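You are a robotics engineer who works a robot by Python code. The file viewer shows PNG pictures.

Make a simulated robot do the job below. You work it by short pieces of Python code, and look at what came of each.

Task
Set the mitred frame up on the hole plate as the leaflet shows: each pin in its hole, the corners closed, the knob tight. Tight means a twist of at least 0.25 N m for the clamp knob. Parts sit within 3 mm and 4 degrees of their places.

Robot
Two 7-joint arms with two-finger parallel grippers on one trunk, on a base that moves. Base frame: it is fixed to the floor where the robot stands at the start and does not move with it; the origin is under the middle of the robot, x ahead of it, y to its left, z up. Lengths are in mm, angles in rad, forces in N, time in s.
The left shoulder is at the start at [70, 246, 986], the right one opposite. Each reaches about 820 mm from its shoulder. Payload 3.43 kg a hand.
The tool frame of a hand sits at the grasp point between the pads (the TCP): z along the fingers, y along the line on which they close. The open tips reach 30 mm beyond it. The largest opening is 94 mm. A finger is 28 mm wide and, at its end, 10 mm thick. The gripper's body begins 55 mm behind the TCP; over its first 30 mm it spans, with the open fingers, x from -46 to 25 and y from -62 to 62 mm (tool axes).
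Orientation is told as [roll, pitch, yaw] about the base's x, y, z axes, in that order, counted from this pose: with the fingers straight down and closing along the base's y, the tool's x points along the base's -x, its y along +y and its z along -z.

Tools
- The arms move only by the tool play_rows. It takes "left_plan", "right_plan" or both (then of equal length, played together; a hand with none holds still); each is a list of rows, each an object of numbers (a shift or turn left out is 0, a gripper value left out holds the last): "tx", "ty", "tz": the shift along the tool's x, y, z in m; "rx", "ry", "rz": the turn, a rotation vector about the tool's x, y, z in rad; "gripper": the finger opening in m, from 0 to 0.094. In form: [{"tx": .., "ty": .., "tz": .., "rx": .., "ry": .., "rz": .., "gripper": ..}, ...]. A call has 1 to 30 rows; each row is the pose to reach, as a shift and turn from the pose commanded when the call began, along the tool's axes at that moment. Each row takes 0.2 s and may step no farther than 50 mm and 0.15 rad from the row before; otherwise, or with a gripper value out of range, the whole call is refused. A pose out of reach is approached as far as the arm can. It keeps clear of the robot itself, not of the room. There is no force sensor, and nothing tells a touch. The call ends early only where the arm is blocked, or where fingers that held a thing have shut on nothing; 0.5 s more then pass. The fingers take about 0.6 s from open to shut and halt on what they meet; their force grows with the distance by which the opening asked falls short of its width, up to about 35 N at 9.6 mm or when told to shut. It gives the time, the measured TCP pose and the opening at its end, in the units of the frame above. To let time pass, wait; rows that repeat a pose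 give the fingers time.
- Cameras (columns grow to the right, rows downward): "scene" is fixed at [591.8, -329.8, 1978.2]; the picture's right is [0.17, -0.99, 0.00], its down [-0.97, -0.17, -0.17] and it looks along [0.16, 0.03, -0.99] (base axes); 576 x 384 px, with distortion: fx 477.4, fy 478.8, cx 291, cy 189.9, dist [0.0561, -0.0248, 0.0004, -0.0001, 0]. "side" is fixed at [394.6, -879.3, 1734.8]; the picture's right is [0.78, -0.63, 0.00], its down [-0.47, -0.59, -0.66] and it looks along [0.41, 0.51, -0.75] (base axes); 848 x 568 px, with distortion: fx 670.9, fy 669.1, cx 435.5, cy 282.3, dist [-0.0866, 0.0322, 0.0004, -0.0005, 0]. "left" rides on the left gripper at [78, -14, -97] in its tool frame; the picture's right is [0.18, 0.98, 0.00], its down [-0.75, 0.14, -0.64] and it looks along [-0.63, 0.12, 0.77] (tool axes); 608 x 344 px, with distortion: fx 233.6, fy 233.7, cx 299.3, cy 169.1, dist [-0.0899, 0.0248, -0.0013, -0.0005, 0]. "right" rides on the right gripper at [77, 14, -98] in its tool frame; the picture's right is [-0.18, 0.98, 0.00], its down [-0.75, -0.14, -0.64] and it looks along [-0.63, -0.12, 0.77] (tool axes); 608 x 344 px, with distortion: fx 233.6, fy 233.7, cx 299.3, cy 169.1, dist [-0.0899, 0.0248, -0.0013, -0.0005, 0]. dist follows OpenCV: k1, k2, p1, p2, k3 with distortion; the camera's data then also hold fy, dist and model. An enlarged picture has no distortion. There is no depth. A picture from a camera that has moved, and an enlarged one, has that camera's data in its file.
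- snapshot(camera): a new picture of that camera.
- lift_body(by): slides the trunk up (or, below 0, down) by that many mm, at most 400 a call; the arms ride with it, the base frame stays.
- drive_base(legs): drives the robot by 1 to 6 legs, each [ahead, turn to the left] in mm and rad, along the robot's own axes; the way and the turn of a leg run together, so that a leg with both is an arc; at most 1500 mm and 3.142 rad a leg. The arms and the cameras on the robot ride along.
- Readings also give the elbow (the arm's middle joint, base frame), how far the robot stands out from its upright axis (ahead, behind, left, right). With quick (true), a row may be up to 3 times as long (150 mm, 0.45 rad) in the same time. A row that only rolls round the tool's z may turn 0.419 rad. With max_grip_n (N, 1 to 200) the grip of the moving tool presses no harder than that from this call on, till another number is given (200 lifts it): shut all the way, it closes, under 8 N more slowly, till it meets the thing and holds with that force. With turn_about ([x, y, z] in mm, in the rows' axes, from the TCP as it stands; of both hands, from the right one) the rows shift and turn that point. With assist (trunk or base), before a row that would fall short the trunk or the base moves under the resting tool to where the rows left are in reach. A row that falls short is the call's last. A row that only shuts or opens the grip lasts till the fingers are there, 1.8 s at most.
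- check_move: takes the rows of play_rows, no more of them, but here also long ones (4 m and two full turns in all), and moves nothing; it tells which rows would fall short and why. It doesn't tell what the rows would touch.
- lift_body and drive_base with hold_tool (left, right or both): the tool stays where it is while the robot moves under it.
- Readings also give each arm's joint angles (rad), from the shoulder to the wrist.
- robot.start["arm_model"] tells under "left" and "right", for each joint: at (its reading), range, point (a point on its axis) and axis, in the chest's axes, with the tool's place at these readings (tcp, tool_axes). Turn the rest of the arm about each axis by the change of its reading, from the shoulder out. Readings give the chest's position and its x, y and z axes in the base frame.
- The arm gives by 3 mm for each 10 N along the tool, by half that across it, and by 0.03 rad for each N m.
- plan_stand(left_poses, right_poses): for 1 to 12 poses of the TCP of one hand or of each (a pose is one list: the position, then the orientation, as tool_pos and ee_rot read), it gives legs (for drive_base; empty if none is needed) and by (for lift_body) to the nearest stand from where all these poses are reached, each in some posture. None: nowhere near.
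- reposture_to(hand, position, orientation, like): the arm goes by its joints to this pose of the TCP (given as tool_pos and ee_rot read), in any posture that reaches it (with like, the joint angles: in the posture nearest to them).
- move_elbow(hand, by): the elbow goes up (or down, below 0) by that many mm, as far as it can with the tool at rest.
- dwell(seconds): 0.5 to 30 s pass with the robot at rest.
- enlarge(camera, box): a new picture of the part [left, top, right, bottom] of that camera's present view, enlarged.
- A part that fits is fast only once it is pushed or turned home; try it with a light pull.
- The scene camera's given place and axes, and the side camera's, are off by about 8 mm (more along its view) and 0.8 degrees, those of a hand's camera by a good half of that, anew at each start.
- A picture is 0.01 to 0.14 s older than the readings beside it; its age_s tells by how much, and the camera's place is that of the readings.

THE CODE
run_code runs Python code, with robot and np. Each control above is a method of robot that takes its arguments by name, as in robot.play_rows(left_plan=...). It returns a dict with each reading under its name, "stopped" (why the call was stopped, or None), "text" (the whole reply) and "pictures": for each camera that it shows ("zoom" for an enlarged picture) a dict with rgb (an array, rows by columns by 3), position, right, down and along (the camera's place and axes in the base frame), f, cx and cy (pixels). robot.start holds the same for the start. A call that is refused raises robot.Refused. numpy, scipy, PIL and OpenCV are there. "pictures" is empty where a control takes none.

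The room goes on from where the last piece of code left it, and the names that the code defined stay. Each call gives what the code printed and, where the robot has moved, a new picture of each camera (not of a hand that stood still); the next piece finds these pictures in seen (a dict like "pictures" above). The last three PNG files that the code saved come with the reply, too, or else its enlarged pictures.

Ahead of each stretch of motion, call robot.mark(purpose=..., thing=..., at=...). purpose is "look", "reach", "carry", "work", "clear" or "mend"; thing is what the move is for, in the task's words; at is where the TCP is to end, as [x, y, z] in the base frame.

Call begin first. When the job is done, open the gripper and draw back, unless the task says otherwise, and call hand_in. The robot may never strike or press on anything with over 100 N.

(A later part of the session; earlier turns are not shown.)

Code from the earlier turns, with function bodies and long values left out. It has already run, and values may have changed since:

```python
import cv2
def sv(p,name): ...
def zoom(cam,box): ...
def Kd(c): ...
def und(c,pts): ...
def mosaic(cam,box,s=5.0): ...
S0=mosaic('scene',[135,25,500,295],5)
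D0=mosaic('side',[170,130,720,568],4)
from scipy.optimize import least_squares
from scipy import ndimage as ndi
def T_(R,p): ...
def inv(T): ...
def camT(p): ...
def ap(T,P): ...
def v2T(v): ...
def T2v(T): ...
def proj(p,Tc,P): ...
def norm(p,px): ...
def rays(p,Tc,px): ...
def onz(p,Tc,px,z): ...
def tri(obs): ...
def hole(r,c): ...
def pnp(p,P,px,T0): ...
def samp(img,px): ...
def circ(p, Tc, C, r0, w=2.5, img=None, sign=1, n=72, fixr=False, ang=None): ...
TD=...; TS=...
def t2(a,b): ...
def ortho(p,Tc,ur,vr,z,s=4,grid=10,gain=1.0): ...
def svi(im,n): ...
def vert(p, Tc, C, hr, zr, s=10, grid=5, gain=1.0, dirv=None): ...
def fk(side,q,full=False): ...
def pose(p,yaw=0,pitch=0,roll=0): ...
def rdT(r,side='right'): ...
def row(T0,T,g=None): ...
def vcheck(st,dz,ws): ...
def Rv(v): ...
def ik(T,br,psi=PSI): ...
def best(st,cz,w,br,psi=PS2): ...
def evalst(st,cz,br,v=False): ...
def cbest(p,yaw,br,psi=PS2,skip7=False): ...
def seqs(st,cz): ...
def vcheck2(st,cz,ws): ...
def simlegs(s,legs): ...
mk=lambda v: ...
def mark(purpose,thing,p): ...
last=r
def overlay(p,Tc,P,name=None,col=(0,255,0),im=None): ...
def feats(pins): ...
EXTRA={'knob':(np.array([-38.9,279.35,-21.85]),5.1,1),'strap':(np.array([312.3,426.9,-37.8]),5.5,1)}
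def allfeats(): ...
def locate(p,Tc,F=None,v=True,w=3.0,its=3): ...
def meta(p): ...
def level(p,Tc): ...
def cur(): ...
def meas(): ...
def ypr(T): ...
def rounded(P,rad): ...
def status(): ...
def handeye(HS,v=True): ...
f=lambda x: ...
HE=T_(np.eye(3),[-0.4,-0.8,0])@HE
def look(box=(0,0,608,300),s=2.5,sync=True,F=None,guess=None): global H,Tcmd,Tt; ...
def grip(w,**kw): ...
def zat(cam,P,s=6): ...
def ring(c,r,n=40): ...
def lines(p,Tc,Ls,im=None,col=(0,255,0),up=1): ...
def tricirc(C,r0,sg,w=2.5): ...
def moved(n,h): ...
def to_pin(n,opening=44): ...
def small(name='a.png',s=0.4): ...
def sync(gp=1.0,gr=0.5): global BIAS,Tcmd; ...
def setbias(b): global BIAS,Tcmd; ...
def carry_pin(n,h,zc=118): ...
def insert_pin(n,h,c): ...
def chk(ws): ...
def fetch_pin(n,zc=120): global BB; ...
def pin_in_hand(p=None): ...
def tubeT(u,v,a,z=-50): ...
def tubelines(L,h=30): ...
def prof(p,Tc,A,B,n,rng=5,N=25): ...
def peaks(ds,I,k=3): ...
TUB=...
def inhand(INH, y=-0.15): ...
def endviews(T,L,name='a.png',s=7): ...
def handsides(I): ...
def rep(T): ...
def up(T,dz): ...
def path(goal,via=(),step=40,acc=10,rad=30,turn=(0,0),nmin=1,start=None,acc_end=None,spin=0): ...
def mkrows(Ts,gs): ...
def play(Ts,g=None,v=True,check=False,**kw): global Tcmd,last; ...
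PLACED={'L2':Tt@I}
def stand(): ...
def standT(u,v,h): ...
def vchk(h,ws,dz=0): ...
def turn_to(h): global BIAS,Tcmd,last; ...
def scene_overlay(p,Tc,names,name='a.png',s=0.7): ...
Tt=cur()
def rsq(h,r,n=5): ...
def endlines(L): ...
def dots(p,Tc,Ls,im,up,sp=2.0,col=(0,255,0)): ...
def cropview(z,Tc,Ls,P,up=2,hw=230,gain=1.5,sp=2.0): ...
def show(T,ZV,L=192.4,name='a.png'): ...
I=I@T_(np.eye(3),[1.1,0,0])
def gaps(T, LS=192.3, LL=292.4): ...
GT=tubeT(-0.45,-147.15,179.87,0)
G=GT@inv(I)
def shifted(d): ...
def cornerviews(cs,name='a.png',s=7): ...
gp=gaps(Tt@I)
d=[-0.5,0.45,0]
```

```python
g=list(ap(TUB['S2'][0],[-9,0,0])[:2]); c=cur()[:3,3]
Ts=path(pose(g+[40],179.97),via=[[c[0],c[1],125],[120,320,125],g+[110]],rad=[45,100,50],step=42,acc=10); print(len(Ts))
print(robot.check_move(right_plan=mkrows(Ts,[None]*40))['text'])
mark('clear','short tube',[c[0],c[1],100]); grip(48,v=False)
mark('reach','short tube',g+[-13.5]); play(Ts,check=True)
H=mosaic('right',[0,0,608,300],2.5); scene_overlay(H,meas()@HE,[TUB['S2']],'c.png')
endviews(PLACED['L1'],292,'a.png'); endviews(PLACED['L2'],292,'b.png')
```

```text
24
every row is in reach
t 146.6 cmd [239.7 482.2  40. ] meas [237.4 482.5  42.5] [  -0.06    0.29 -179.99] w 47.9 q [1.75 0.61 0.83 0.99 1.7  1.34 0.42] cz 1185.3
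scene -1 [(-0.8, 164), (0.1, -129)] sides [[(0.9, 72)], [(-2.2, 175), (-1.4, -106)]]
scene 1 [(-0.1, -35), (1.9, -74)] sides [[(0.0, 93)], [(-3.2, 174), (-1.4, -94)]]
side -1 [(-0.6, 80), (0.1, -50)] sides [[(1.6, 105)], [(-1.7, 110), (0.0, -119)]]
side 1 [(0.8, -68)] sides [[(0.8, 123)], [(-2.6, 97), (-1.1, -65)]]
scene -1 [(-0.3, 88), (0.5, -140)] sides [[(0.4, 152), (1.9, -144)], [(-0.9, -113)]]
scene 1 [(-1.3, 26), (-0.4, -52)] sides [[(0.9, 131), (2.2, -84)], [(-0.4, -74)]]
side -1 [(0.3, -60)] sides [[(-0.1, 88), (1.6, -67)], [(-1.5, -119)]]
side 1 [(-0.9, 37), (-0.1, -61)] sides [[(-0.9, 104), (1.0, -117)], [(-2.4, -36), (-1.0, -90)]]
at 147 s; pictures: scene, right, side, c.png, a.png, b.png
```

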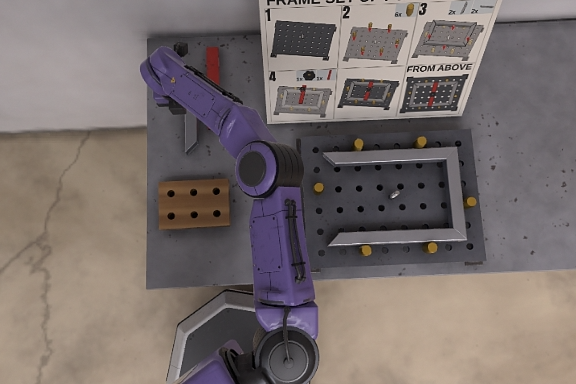

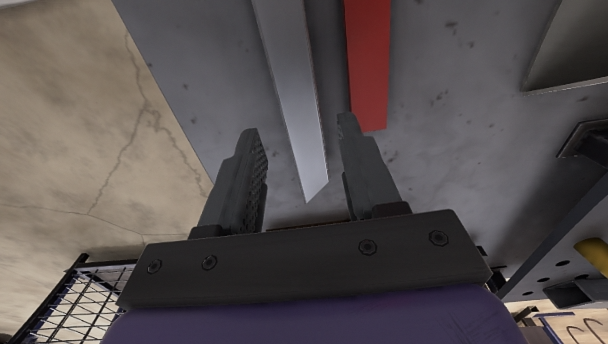

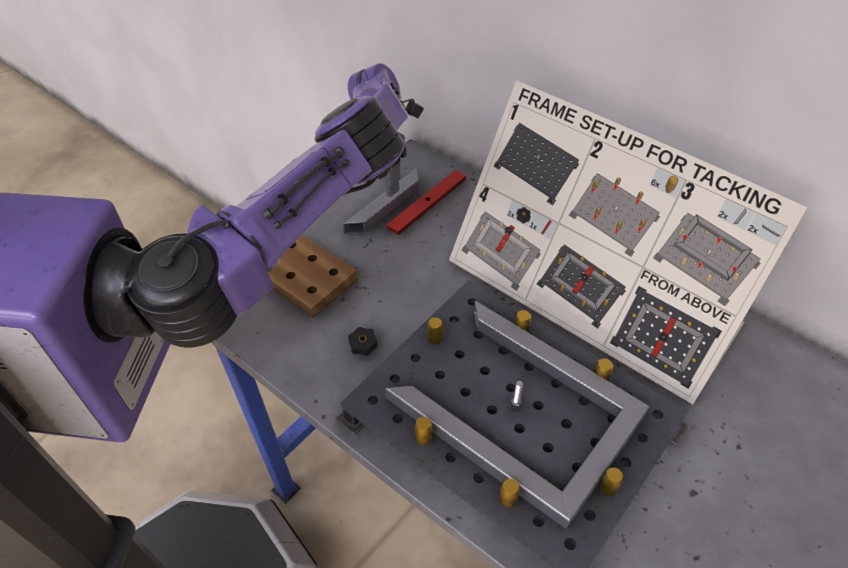

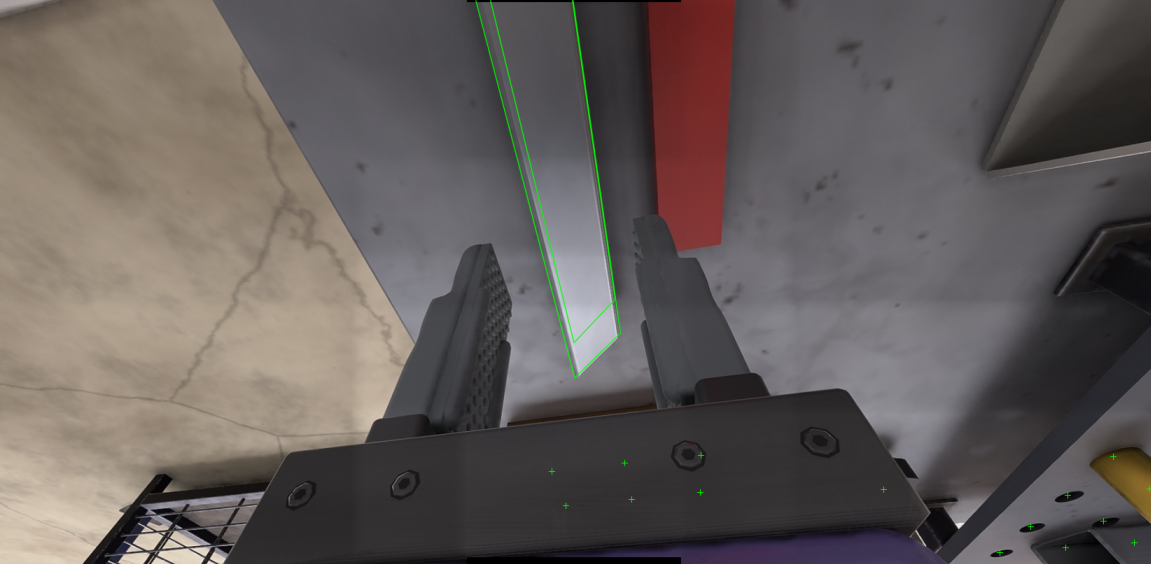

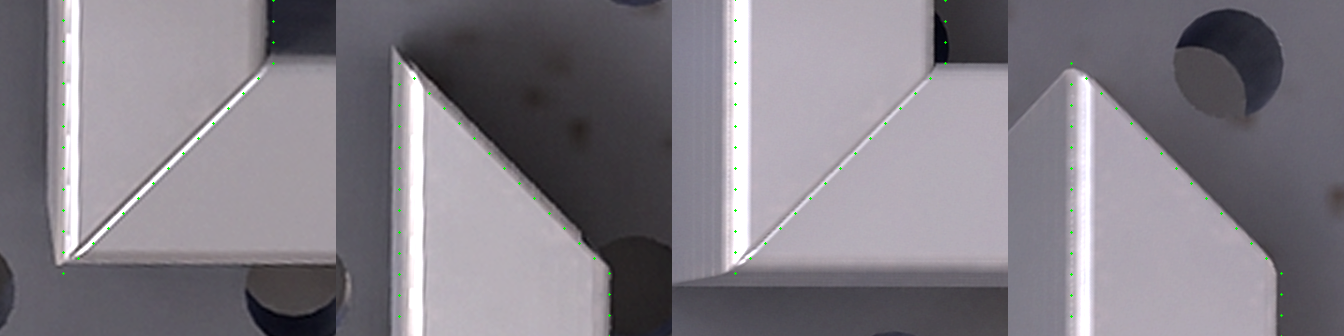

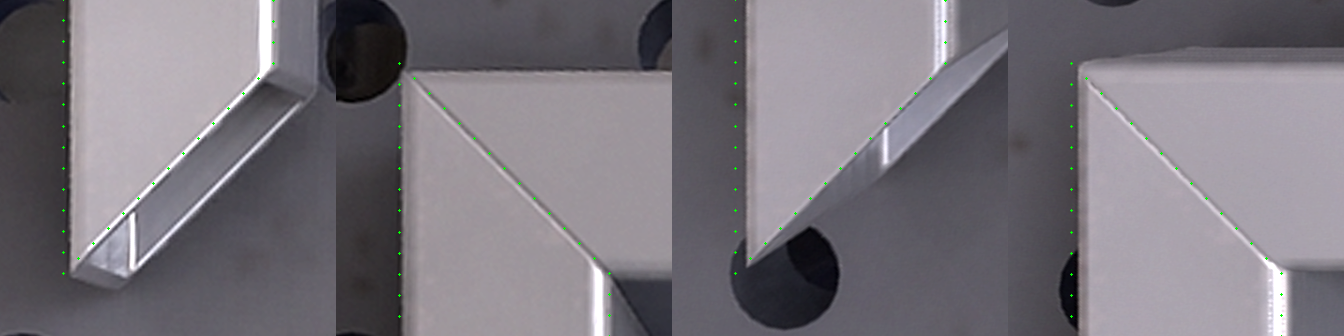

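```python
PLACED['L1']=PLACED['L1']@T_(Rv([0,0,-0.9/292]),[0.2,0.05,0]); PLACED['L2']=PLACED['L2']@T_(Rv([0,0,0.35/292]),[-0.2,0.17,0])
rep(PLACED['L1']); rep(PLACED['L2']); print(gaps(PLACED['S1']))
Tt=meas(); sync(0.7,0.4)
Tg=pose(g+[-13.5],179.97); I=inhand(inv(Tg)@TUB['S2'][0])
GT=tubeT(0.1,147.2,-0.15,0); G=GT@inv(I); print(gaps(GT))
mk=lambda c,st=None:path(up(G,48),via=[[c[0],c[1],100],[90,330,104],[G[0,3],G[1,3],104]],rad=[70,80,18],step=38,acc=7,turn=(85,35),start=st)
assert robot.check_move(right_plan=mkrows([Tg]+mk(g,Tg)+[G],[None]*40))['text'].startswith('every row')
play(path(Tg,step=20,acc=8),check=True)
Tt=cur(); Tt[:3,:3]=meas()[:3,:3]; Tt[:3,3]=0.5*(Tt[:3,3]+meas()[:3,3]); I=inhand(inv(Tt)@TUB['S2'][0])
assert np.linalg.norm(meas()[:3,3]-cur()[:3,3])<3
grip(0); assert 26<last['right_gripper_width']<32
G=GT@inv(I); mark('carry','short tube',G[:3,3]); play(mk(cur()[:3,3]),check=True)
look(sync=False); small('c.png'); TT=Tt@I; rep(TT)
ZV=[(zat(cam,ap(TT,[sg*96,0,20])),sg) for cam in('scene','side') for sg in(-1,1)]; show(TT,ZV)
```

```text
part [-96.43   0.35   0.  ] [ 0.    0.   89.78]
part [96.03  0.08  0.  ] [  0.     0.   -90.12]
[ 0.025 -0.044]
[0.53  0.507]
t 148.2 cmd [239.7 482.2 -13.5] meas [240.  482.8 -13.5] [   0.      0.06 -179.99] w 47.9 q [1.6  0.56 0.86 0.87 1.73 1.27 0.4 ] cz 1185.3
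t 149.1 cmd [239.7 482.2 -13.5] meas [240.  482.7 -13.2] [   0.      0.06 -179.99] w 29.8 q [1.6  0.56 0.86 0.87 1.73 1.27 0.4 ] cz 1185.3
t 153.3 cmd [ -8.8 147.1  84.5] meas [ -7.9 146.1  83.7] [  0.     0.06 179.89] w 29.8 q [ 2.08  2.38  1.11  2.3   0.48  2.16 -0.2 ] cz 1185.5
located by 12 rms px 0.08
tool [ -6.93 146.34  84.13] [ -0.07  -0.03 179.92] off cmd [ 1.84 -0.73 -0.4 ] off reading [0.99 0.22 0.38]
part [  1.89 146.52  47.59] [ 0.07  0.08 -0.08]
at 153 s; pictures: scene, right, side, c.png, a.png
```

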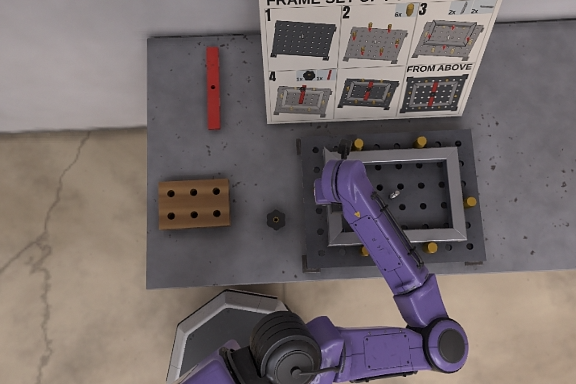

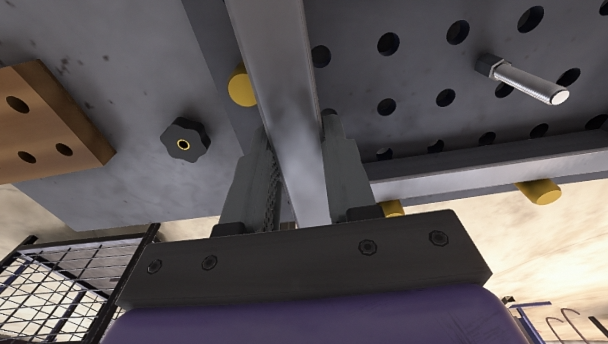

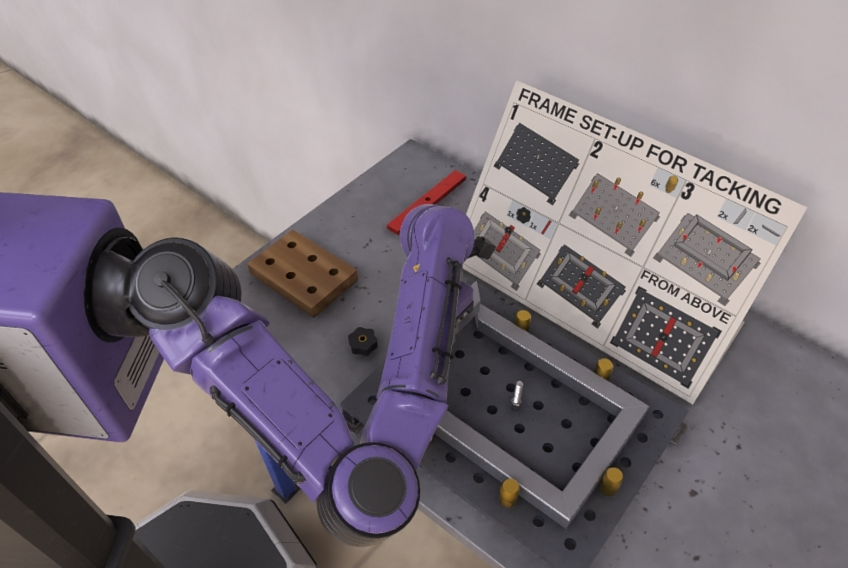

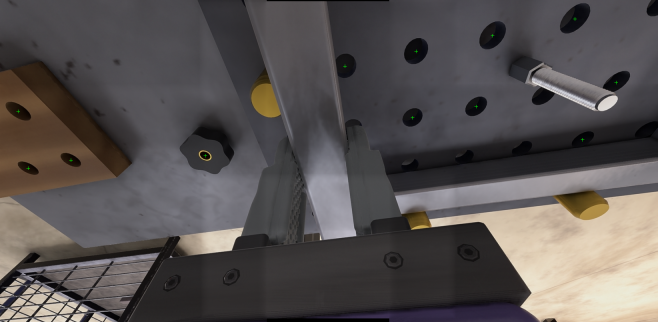

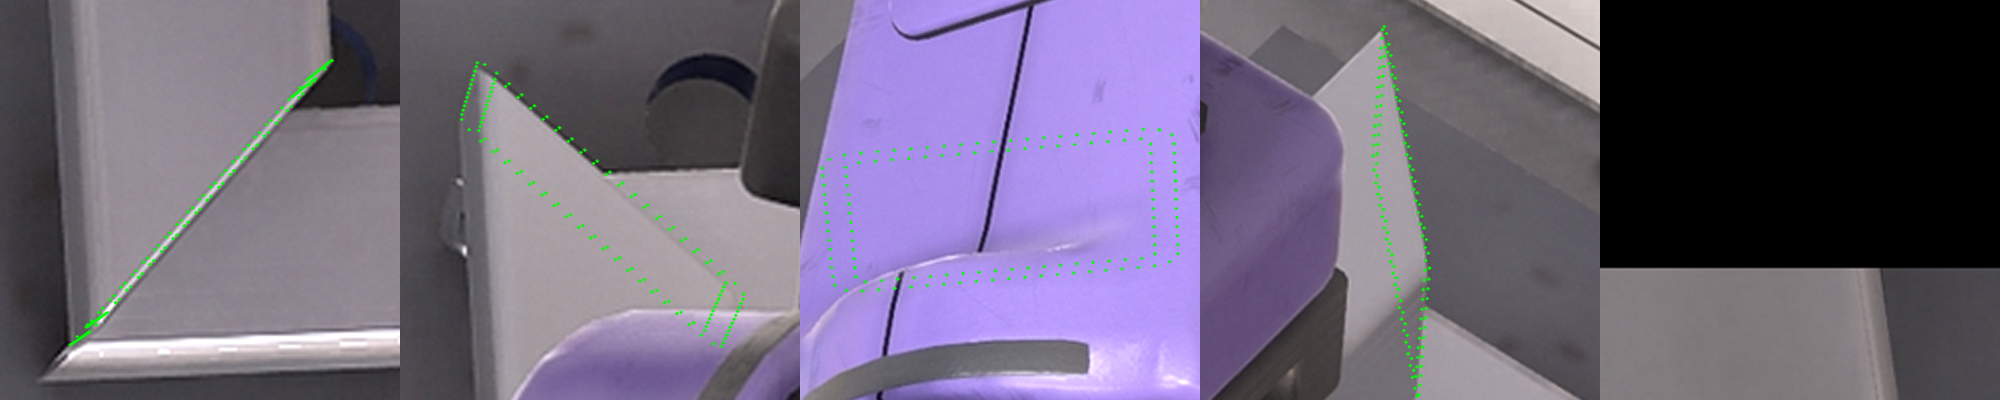

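```python
I2=I@T_(np.eye(3),[-0.7,0,0]); endviews(Tt@I2,192,'b.png'); show(Tt@I2,ZV)
```

```text
scene -1 [(-1.3, 59), (-0.5, -88)] sides [[(0.5, 74)], [(0.1, -31), (2.6, -32)]]
scene 1 [(0.0, -36)] sides [[(-3.6, -8), (4.4, 9)], [(0.3, -17), (2.9, -21)]]
side -1 [(-2.3, -6), (-0.5, -5)] sides [[(-2.5, 2), (-0.1, 2)], [(-4.4, 23)]]
side 1 [(0.2, -61)] sides [[(-3.2, -14), (-1.2, 11)], [(-0.7, -4), (0.0, -4)]]
at 153 s; pictures: b.png, a.png
```

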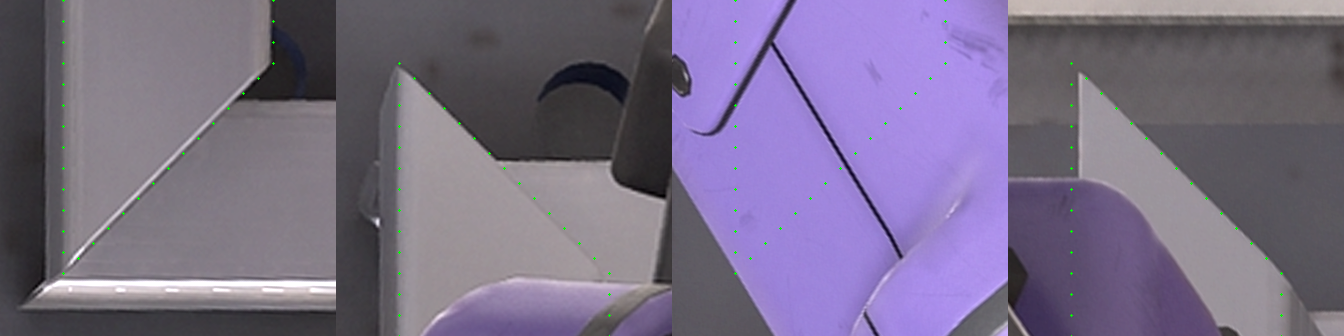

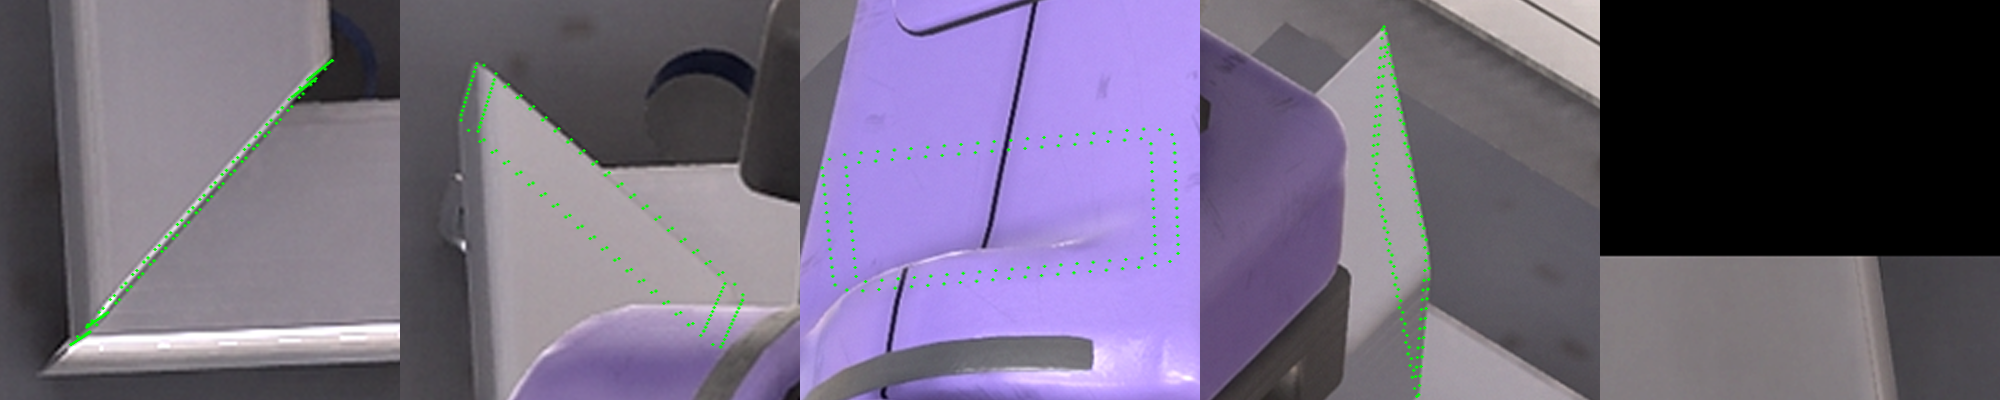

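```python
I=I@T_(np.eye(3),[-0.5,0,0]); GT=tubeT(0.2,147.2,-0.1,0); G=GT@inv(I)
sync(1,0.7); play(path(up(G,33.5),step=8,acc=4),check=True)
look(sync=False); P_=Tt@I; rep(P_); gp=gaps(P_); print(gp)
sync(1,0); d=np.array([(gp[0]-gp[1])/np.sqrt(2),147.2-P_[1,3],1.4-P_[2,3]]); d[:2]*=0.7; print(d)
assert gp.min()>0.0
play(path(shifted(d),via=[shifted([d[0],d[1],-2])[:3,3]],rad=1,step=6,acc=3),check=True)
look(sync=False); rep(Tt@I); gp=gaps(Tt@I); print(gp); cornerviews([(1,1),(-1,1)])
```

```text
t 154.7 cmd [ -8.2 147.1  70. ] meas [ -7.9 148.9  70.4] [  0.     0.11 179.89] w 29.8 q [ 2.09  2.4   1.06  2.3   0.47  2.12 -0.18] cz 1185.5
located by 11 rms px 0.16
tool [ -8.15 147.82  69.86] [ -0.02   0.01 179.85] off cmd [ 0.03  0.76 -0.17] off reading [-0.21 -1.06 -0.59]
part [  0.2  147.96  33.33] [ 0.02  0.05 -0.15]
[1.    1.114]
[ -0.056  -0.534 -31.927]
t 156.5 cmd [ -8.2 147.3  37.9] meas [ -8.9 146.9  37.7] [  0.     0.06 179.89] w 29.8 q [ 2.12  2.42  0.96  2.26  0.44  2.03 -0.15] cz 1185.5
located by 10 rms px 0.2
tool [ -8.12 147.48  37.84] [ -0.08  -0.17 179.88] off cmd [ 0.09  0.2  -0.09] off reading [0.76 0.55 0.09]
part [  0.11 147.67   1.28] [ 0.08  0.23 -0.12]
[0.894 0.808]
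at 157 s; pictures: scene, right, side, a.png
```

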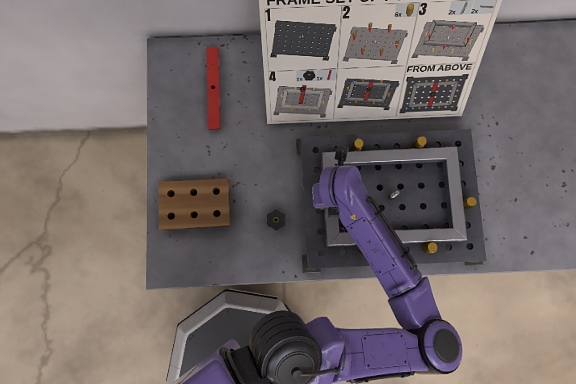

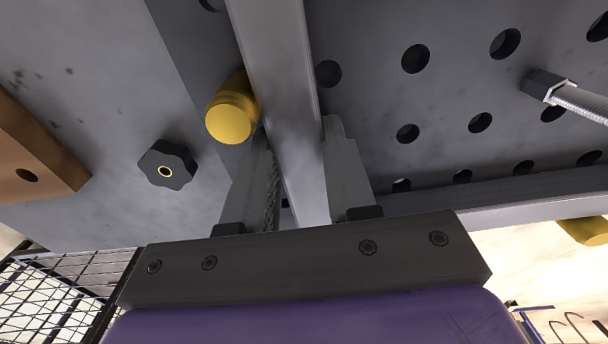

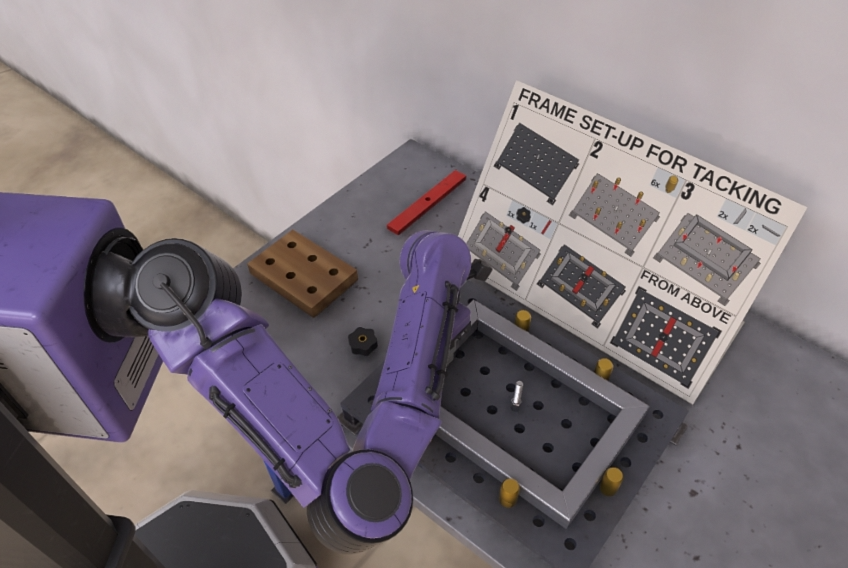

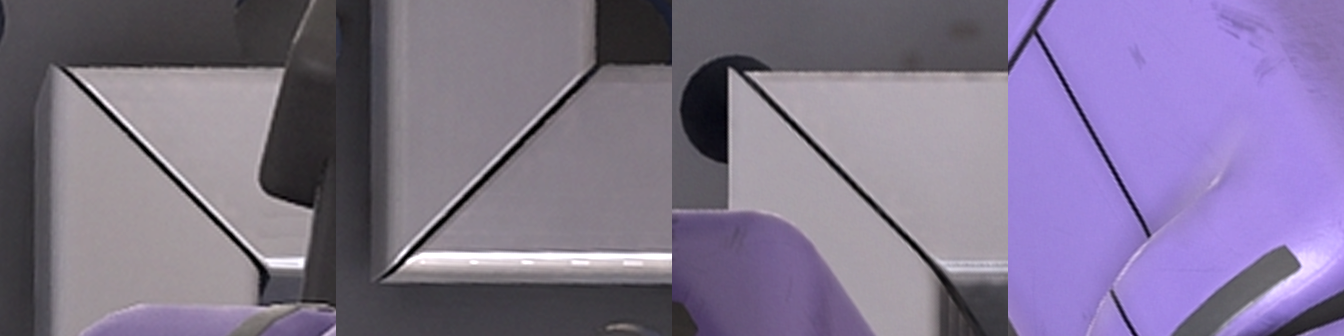

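```python
sync(1,0); d=[0.05,-1.35,-1.65]
mark('work','short tube',shifted(d)[:3,3])
play([shifted([d[0]*.6,d[1]*.6,d[2]*.2]),shifted([d[0],d[1],d[2]*.5]),shifted(d)])
look(sync=False); rep(Tt@I); print(gaps(Tt@I)); cornerviews([(1,1),(-1,1),(1,-1),(-1,-1)])
```

```text
t 157.6 cmd [ -8.1 146.1  36.2] meas [ -8.7 146.5  37.3] [  0.06   0.29 179.83] w 29.8 q [ 2.11  2.43  0.96  2.26  0.44  2.02 -0.15] cz 1185.5
located by 10 rms px 0.23
tool [ -8.45 146.14  36.76] [ -0.08  -0.04 179.88] off cmd [-0.39  0.01  0.58] off reading [ 0.21 -0.34 -0.58]
part [ -0.14 146.33   0.23] [ 0.08  0.09 -0.12]
[ 0.113 -0.307]
at 158 s; pictures: scene, side, a.png
```

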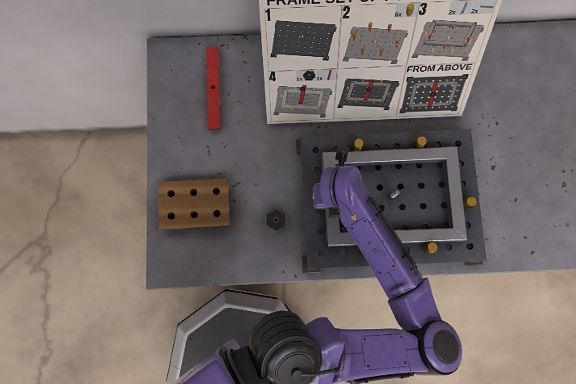

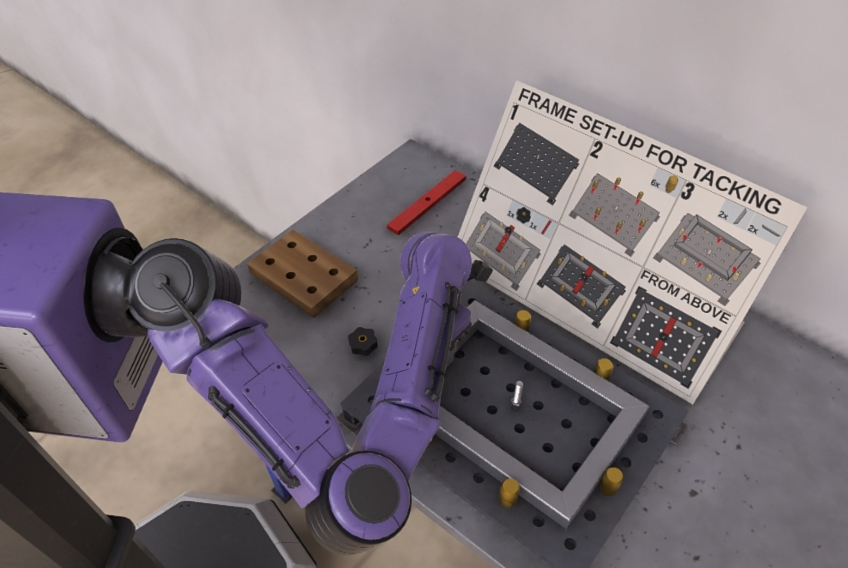

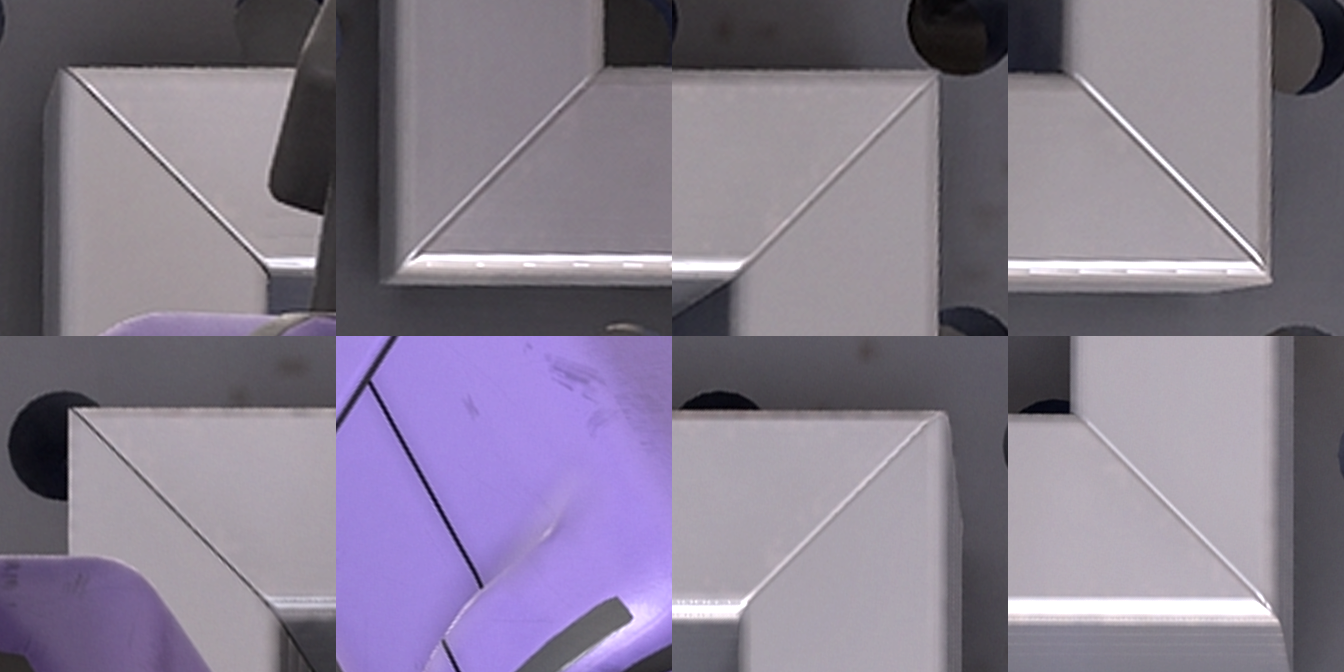

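```python
ST=tubeT(312.3,426.9,-0.25,-50)
for p,Tc in((S0,TS),(D0,TD)):
    print([[peaks(*[ndi.gaussian_filter1d(x,1.5) if i else x for i,x in enumerate(prof(dict(p,rgb=p['rgb'][...,1:2]),inv(ST)@Tc,[x0,y,12.2],[x0+30,y,12.2],[0,1,0],rng=3))],k=1) for y in(-15,15)] for x0 in(-105,75)])
PINTOP={}
c=cur()[:3,3]; Ts=path(pose([c[0],c[1],115],179.9),step=30,acc=10)
assert chk([([c[0],c[1],115],-180)]+vchk(49,[([312,427,100],-180),([312,427,-19],-180),([312,427,120],-180)]))
mark('clear','short tube',[c[0],c[1],115]); grip(48,v=False); play(Ts,check=True)
g=[312.3,426.9]; mark('reach','clamp strap',g+[-18.6]); turn_to(49.5)
play(path(pose(g+[25],179.75),via=[[190,400,112],g+[100]],rad=[60,50],step=40,acc=10,turn=(0,25)),check=True)
H=mosaic('right',[0,0,608,300],2.5)
def straplines(): 
    o=np.array([[-110,15],[110,15],[110,-15],[-110,-15],[-110,15]]); return [np.c_[o,np.full(5,12.2)],np.c_[o,np.zeros(5)],ring([0,0,12.2],5.5)]
Tc=meas()@HE
svi(cv2.resize(lines(H,inv(ST)@Tc,straplines(),im=overlay(H,Tc,[f[0] for f in allfeats() if ap(inv(Tc),f[0])[2]>20])),None,fx=.7,fy=.7,interpolation=cv2.INTER_AREA),'b.png')
print(circ(H,Tc,EXTRA['strap'][0],5.5,w=3))
cornerviews([(1,1),(-1,1),(1,-1),(-1,-1)])
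```

```text
[[[(-0.1, 27)], [(-0.3, -8)]], [[(0.2, 14)], [(0.9, 12)]]]
[[[(-0.1, 37)], [(-1.0, 11)]], [[(0.3, 29)], [(-0.1, 30)]]]
every row is in reach
t 159.8 cmd [ -8.1 146.1 115. ] meas [ -9.4 147.2 114.1] [  0.06   0.29 179.83] w 47.8 q [ 2.06  2.36  1.21  2.32  0.51  2.25 -0.24] cz 1185.5
stand [-482.2  434.    49.5] None
t 161.3 cmd [ 53.8 291.3 115.1] meas [ 53.8 291.3 115.1] [  -0.17    0.23 -163.61] w 47.8 q [ 2.06  2.36  1.21  2.32  0.51  2.25 -0.24] cz 1185.5
t 164.4 cmd [312.3 426.9  25. ] meas [313.3 427.4  27.8] [ -0.06   0.17 179.72] w 47.8 q [1.83 1.07 0.66 0.94 1.75 1.31 0.19] cz 1185.5
(array([310.552, 427.725, -37.8  ]), np.float64(5.830022263986471), np.float64(1.0))
at 164 s; pictures: scene, right, left, side, b.png, a.png
```

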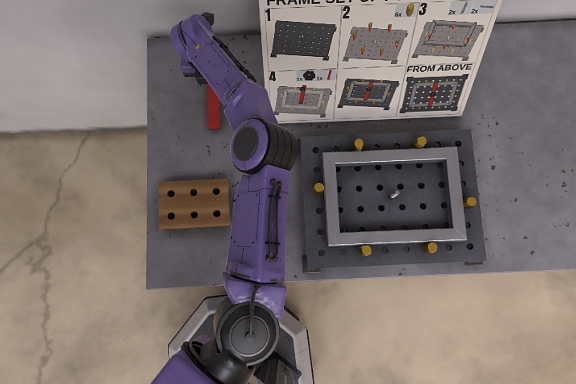

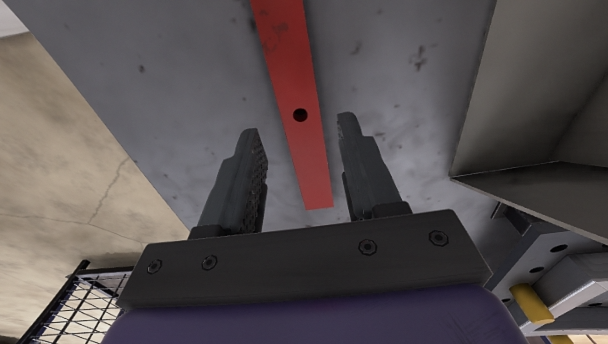

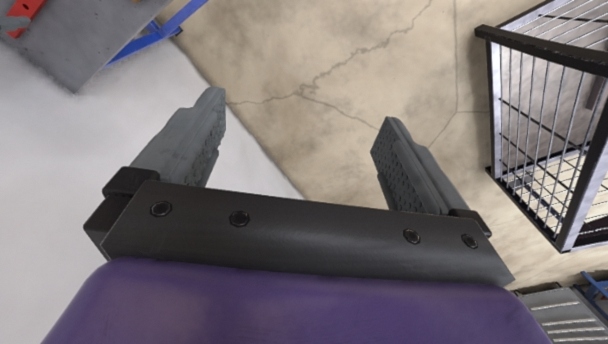

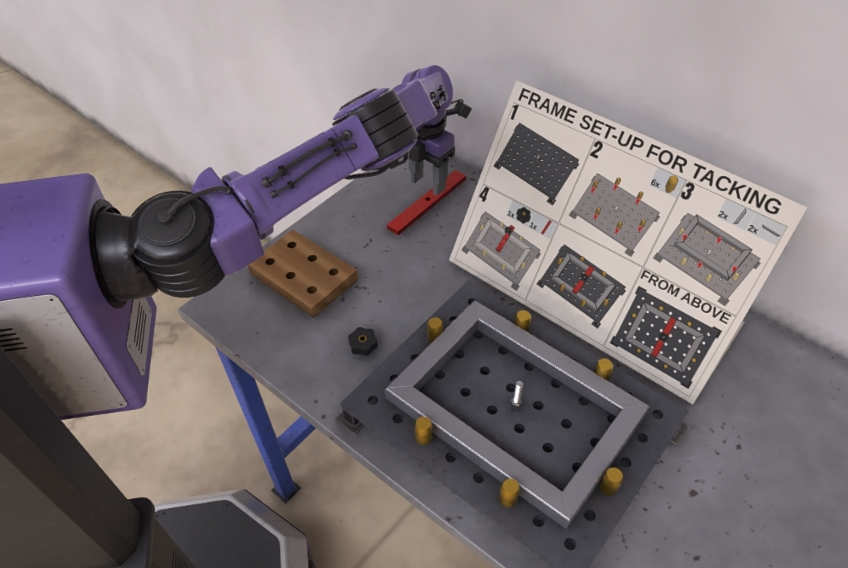

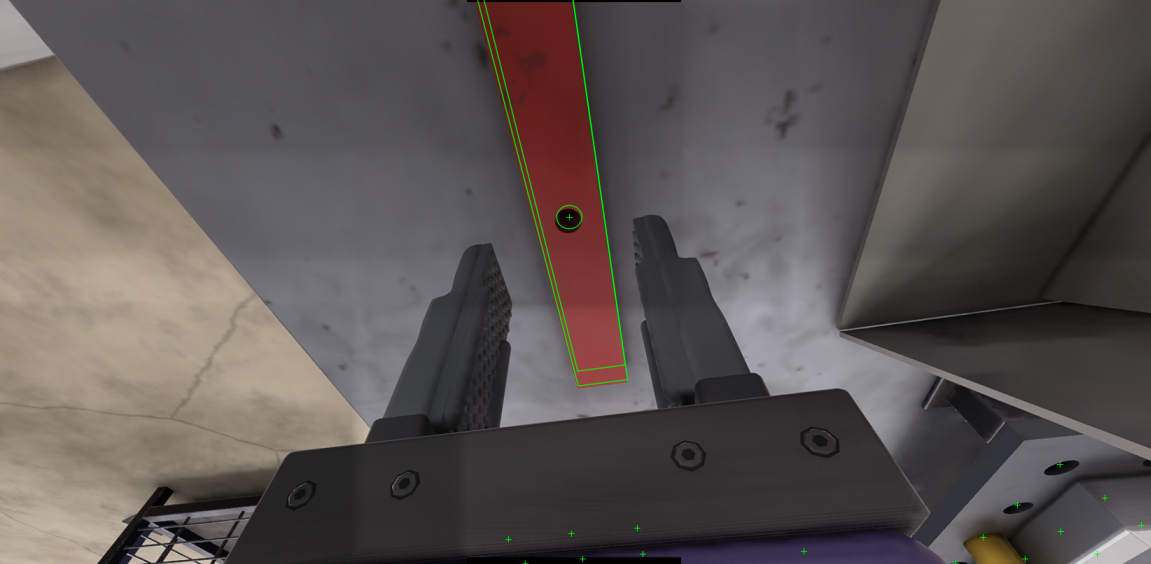

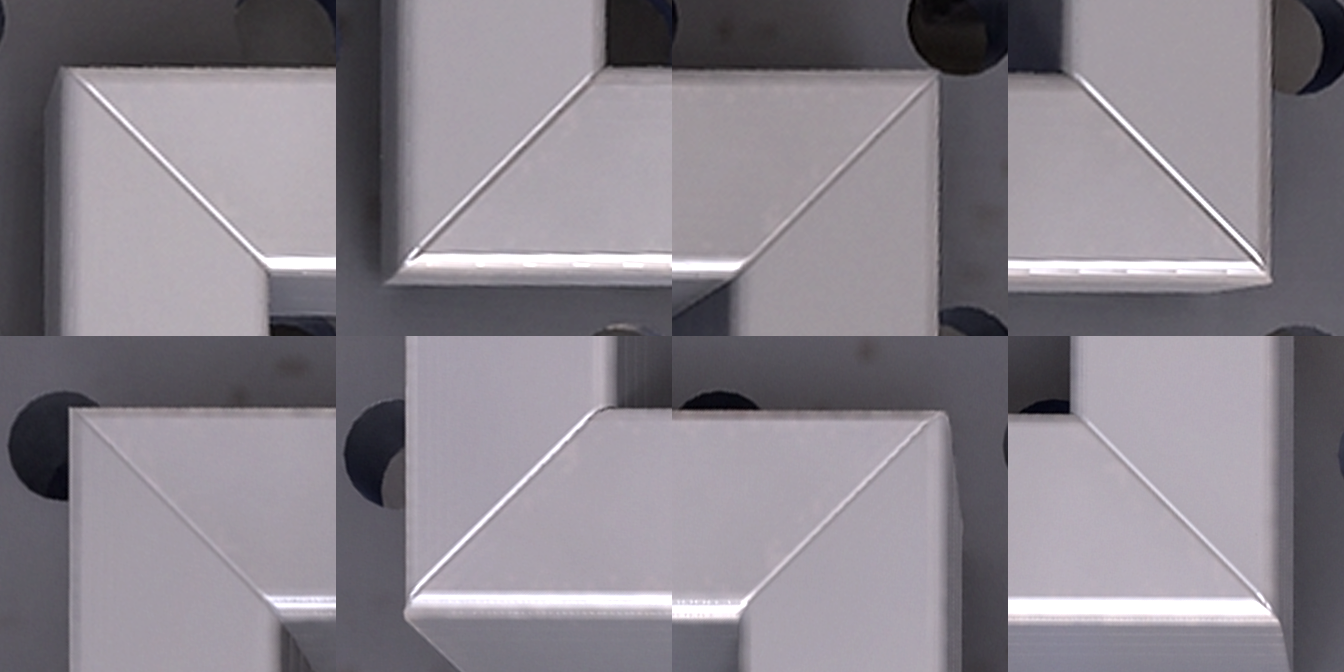

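```python
obsP=[];obsx=[]
for C,r0,w in ((EXTRA['strap'][0],5.7,3),(hole(0,0)+[-3,-1.5,0],8,4),(hole(1,0)+[-3,-1.5,0],8,4)):
    o=circ(H,Tc,C,r0,w=w); print(o); obsx.append(proj(H,Tc,o[0]))
obsP=np.array([EXTRA['strap'][0],hole(0,0),hole(1,0)]); obsx=np.array(obsx)
def fitpos(P,px,T0,sr=0.0012):
    mk=lambda x:T_(Rv(x[3:])@T0[:3,:3],T0[:3,3]+x[:3])
    s=least_squares(lambda x:np.r_[(proj(H,mk(x)@HE,P)-px).ravel()/0.4,x[3:]/sr,x[:3]/2],np.zeros(6)); print(s.x,s.fun); return mk(s.x)
Tt=fitpos(obsP,obsx,meas()); print(Tt[:3,3],ypr(Tt)); print(circ(H,Tt@HE,EXTRA['strap'][0],5.7,w=2))
z=zat('side',ap(Tt,[0,0,30]))
Ls=[np.array([[-14,y,0],[-14,y,29.5],[14,y,29.5],[14,y,0]]) for y in(-33.9,-23.9,23.9,33.9)]
svi(np.hstack([cropview(z,inv(Tt)@TD,Ls,[0,0,30],hw=300),cropview(H,inv(ST)@Tt@HE,straplines(),[-45,0,12],hw=300)]),'a.png')
```

```text
(array([310.552, 427.725, -37.8  ]), np.float64(5.830022290876642), np.float64(1.0))
(array([120.552, 172.265,   0.   ]), np.float64(8.124894077037364), np.float64(0.8333333333333334))
(array([ 70.209, 172.504,   0.   ]), np.float64(8.086229921838852), np.float64(0.8194444444444444))
[ 0.881 -0.64  -1.77  -0.     0.    -0.   ] [ 0.106 -0.166 -0.37  -0.245  0.282  0.44  -0.108  0.208 -0.375  0.44  -0.32  -0.885]
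[314.201 426.76   26.073] [ -0.05    0.158 179.694]
(array([312.281, 426.917, -37.8  ]), np.float64(5.767537943816035), np.float64(1.0))
at 164 s; pictures: a.png
```

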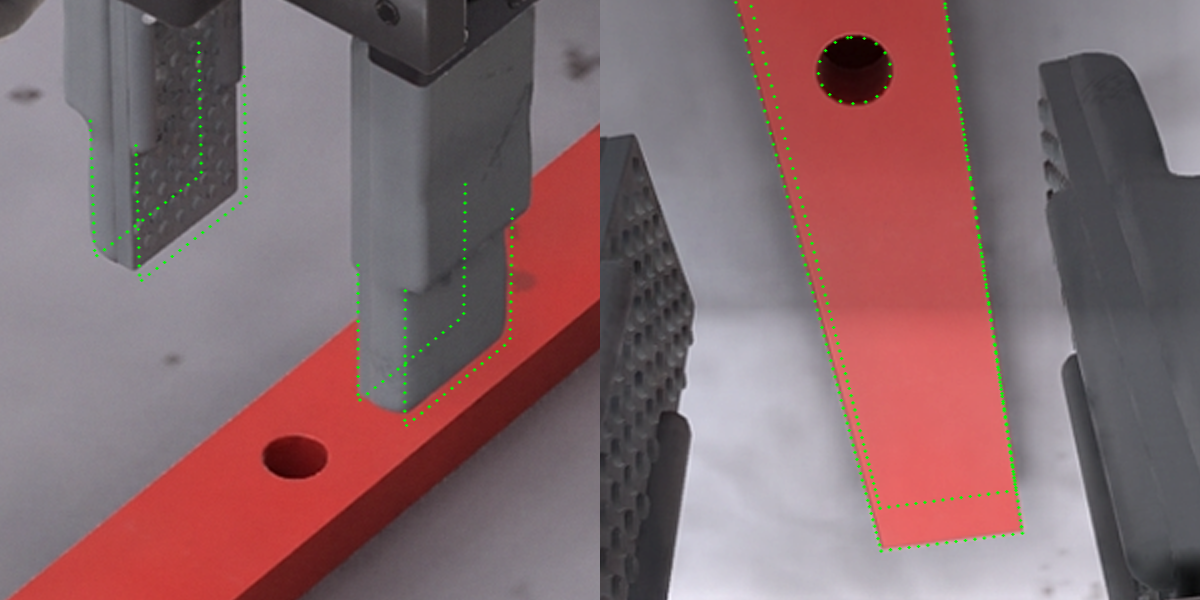

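```python
sync(1,0.5); s=stand(); hN=9.0; dh=s[2]-hN
mid=list(ap(standT(*s)@inv(standT(s[0],s[1],hN)),[-12,22,121])); print(mid,dh)
assert chk([(g+[-19.5],-180.3),(g+[110],-180.3),(mid,-180+dh)]+vchk(hN,[([0,0,105],-180),([0,0,60],-180),([0,0,120],-180),([-39,279,90],-120),([-39,279,-10],-120)]))
play(path(pose(g+[-19.5],179.78),step=16,acc=6),check=True)
z=zoom('right',[220,98,380,190]); o=circ(z,HE,[0,0,18.3],5.75,w=3); print(o, HE[:3,3]+(o[0]-HE[:3,3])*5.765/o[1])
assert np.hypot(*o[0][:2])<2.5
grip(0); assert 26<last['right_gripper_width']<32
del EXTRA['strap']
mark('carry','clamp strap',[0,0,60]); c=cur()[:3,3]
play(path(pose(mid,-180+dh),via=[[c[0],c[1],112]],rad=85,step=32,acc=6,turn=(70,0)),check=True)
z=zoom('right',[220,98,380,190]); o=circ(z,HE,[0,0,18.3],5.75,w=3); print(o, HE[:3,3]+(o[0]-HE[:3,3])*5.765/o[1])
I=T_(np.diag([1.,-1,-1]),o[0]+[0,0,12.2]); H=mosaic('right',[150,0,450,250],2.5)
svi(lines(H,inv(I)@HE,straplines()),'a.png')
```

```text
[np.float64(142.93212574091064), np.float64(426.431751953955), np.float64(121.0)] 40.533110382836085
every row is in reach
t 166.1 cmd [312.3 426.9 -19.5] meas [310.3 427.2 -20.9] [ -0.06   0.17 179.72] w 47.8 q [1.66 1.02 0.71 0.86 1.84 1.22 0.18] cz 1185.5
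(array([ 0.056, -0.232, 18.3  ]), np.float64(5.887794339047947), np.float64(1.0)) [ 1.685  0.069 15.849]
t 167.0 cmd [312.3 426.9 -19.5] meas [310.5 427.4 -20.5] [ -0.06   0.17 179.78] w 30.0 q [1.66 1.02 0.71 0.86 1.84 1.22 0.18] cz 1185.5
t 170.2 cmd [142.9 426.4 121. ] meas [141.5 428.1 119.3] [   0.46   -0.06 -139.49] w 30.0 q [ 2.61  1.78  0.58  1.94  0.71  2.06 -0.29] cz 1185.4
(array([ 0.392, -0.246, 18.3  ]), np.float64(6.007142585062697), np.float64(0.9722222222222222)) [ 3.527  0.335 13.563]
at 170 s; pictures: scene, right, side, a.png
```

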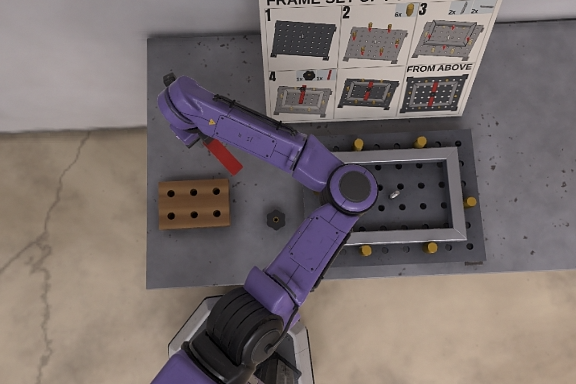

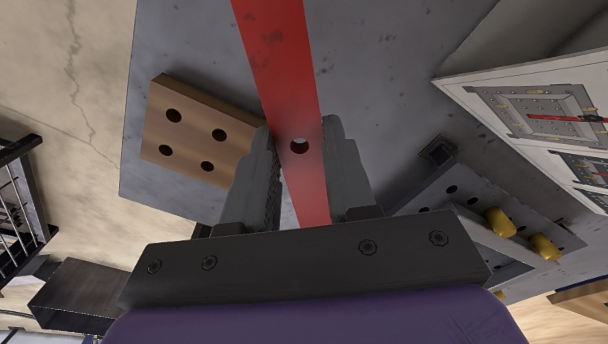

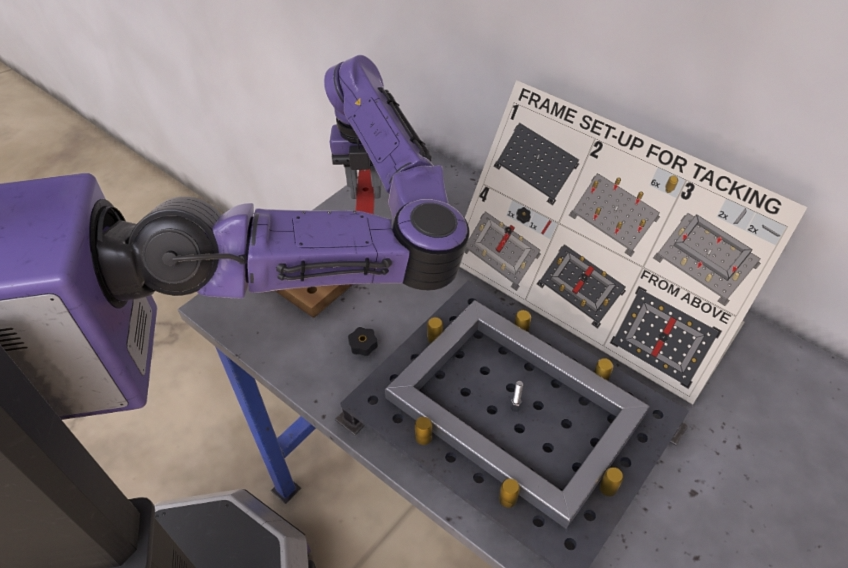

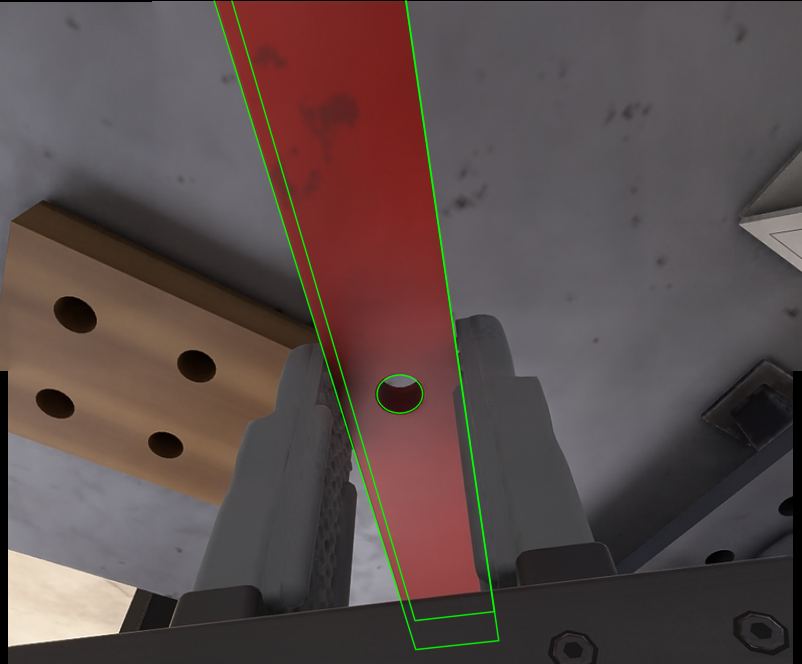

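```python
turn_to(hN)
play(path(pose([0,0,104],-180),via=[[-2,3,118]],rad=12,step=15,acc=6),check=True)
look(sync=False)
TT=Tt@I; rep(TT)
ZV=[(zat(cam,ap(TT,[sg*96,0,6])),sg) for cam in('scene','side') for sg in(-1,1)]
def showstrap(T):
    svi(np.hstack([cropview(z,inv(T)@z['T'],straplines(),[sg*100,0,6],up=3.2 if z['rgb'].shape[1]<600 else 2,hw=190) for z,sg in ZV]),'a.png')
showstrap(TT)
print([[peaks(*[ndi.gaussian_filter1d(x,1.5) if i else x for i,x in enumerate(prof(dict(H,rgb=H['rgb'][...,0:1].astype(float)-H['rgb'][...,1:2]),inv(I)@HE,[x0,y,12.2],[x0+15,y,12.2],[0,1,0],rng=3))],k=2) for y in(-15,15)] for x0 in(-55,25,60)])
```

```text
stand [-484.7  435.2    8.9] None
t 172.7 cmd [-13.8  25.  119.4] meas [-13.8  25.  119.4] [   0.52    0.11 -179.99] w 30.0 q [ 2.61  1.78  0.58  1.95  0.71  2.06 -0.28] cz 1185.4
t 174.0 cmd [  0.   0. 104.] meas [ -0.6  -0.4 104.4] [   0.52    0.11 -179.99] w 30.0 q [ 2.62  1.76  0.52  1.84  0.76  1.97 -0.31] cz 1184.9
located by 12 rms px 0.1
tool [  0.56  -0.73 104.74] [   0.45    0.01 -179.98] off cmd [ 0.56 -0.73  0.74] off reading [ 1.12 -0.3   0.3 ]
part [ 0.96 -0.72 74.24] [-0.45 -0.01  0.02]
[[[(2.9, 11)], [(-0.2, -75)]], [[(-0.1, 119)], [(-0.1, -110)]], [[(0.0, 143)], [(0.0, -155)]]]
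at 174 s; pictures: scene, right, left, side, a.png
```

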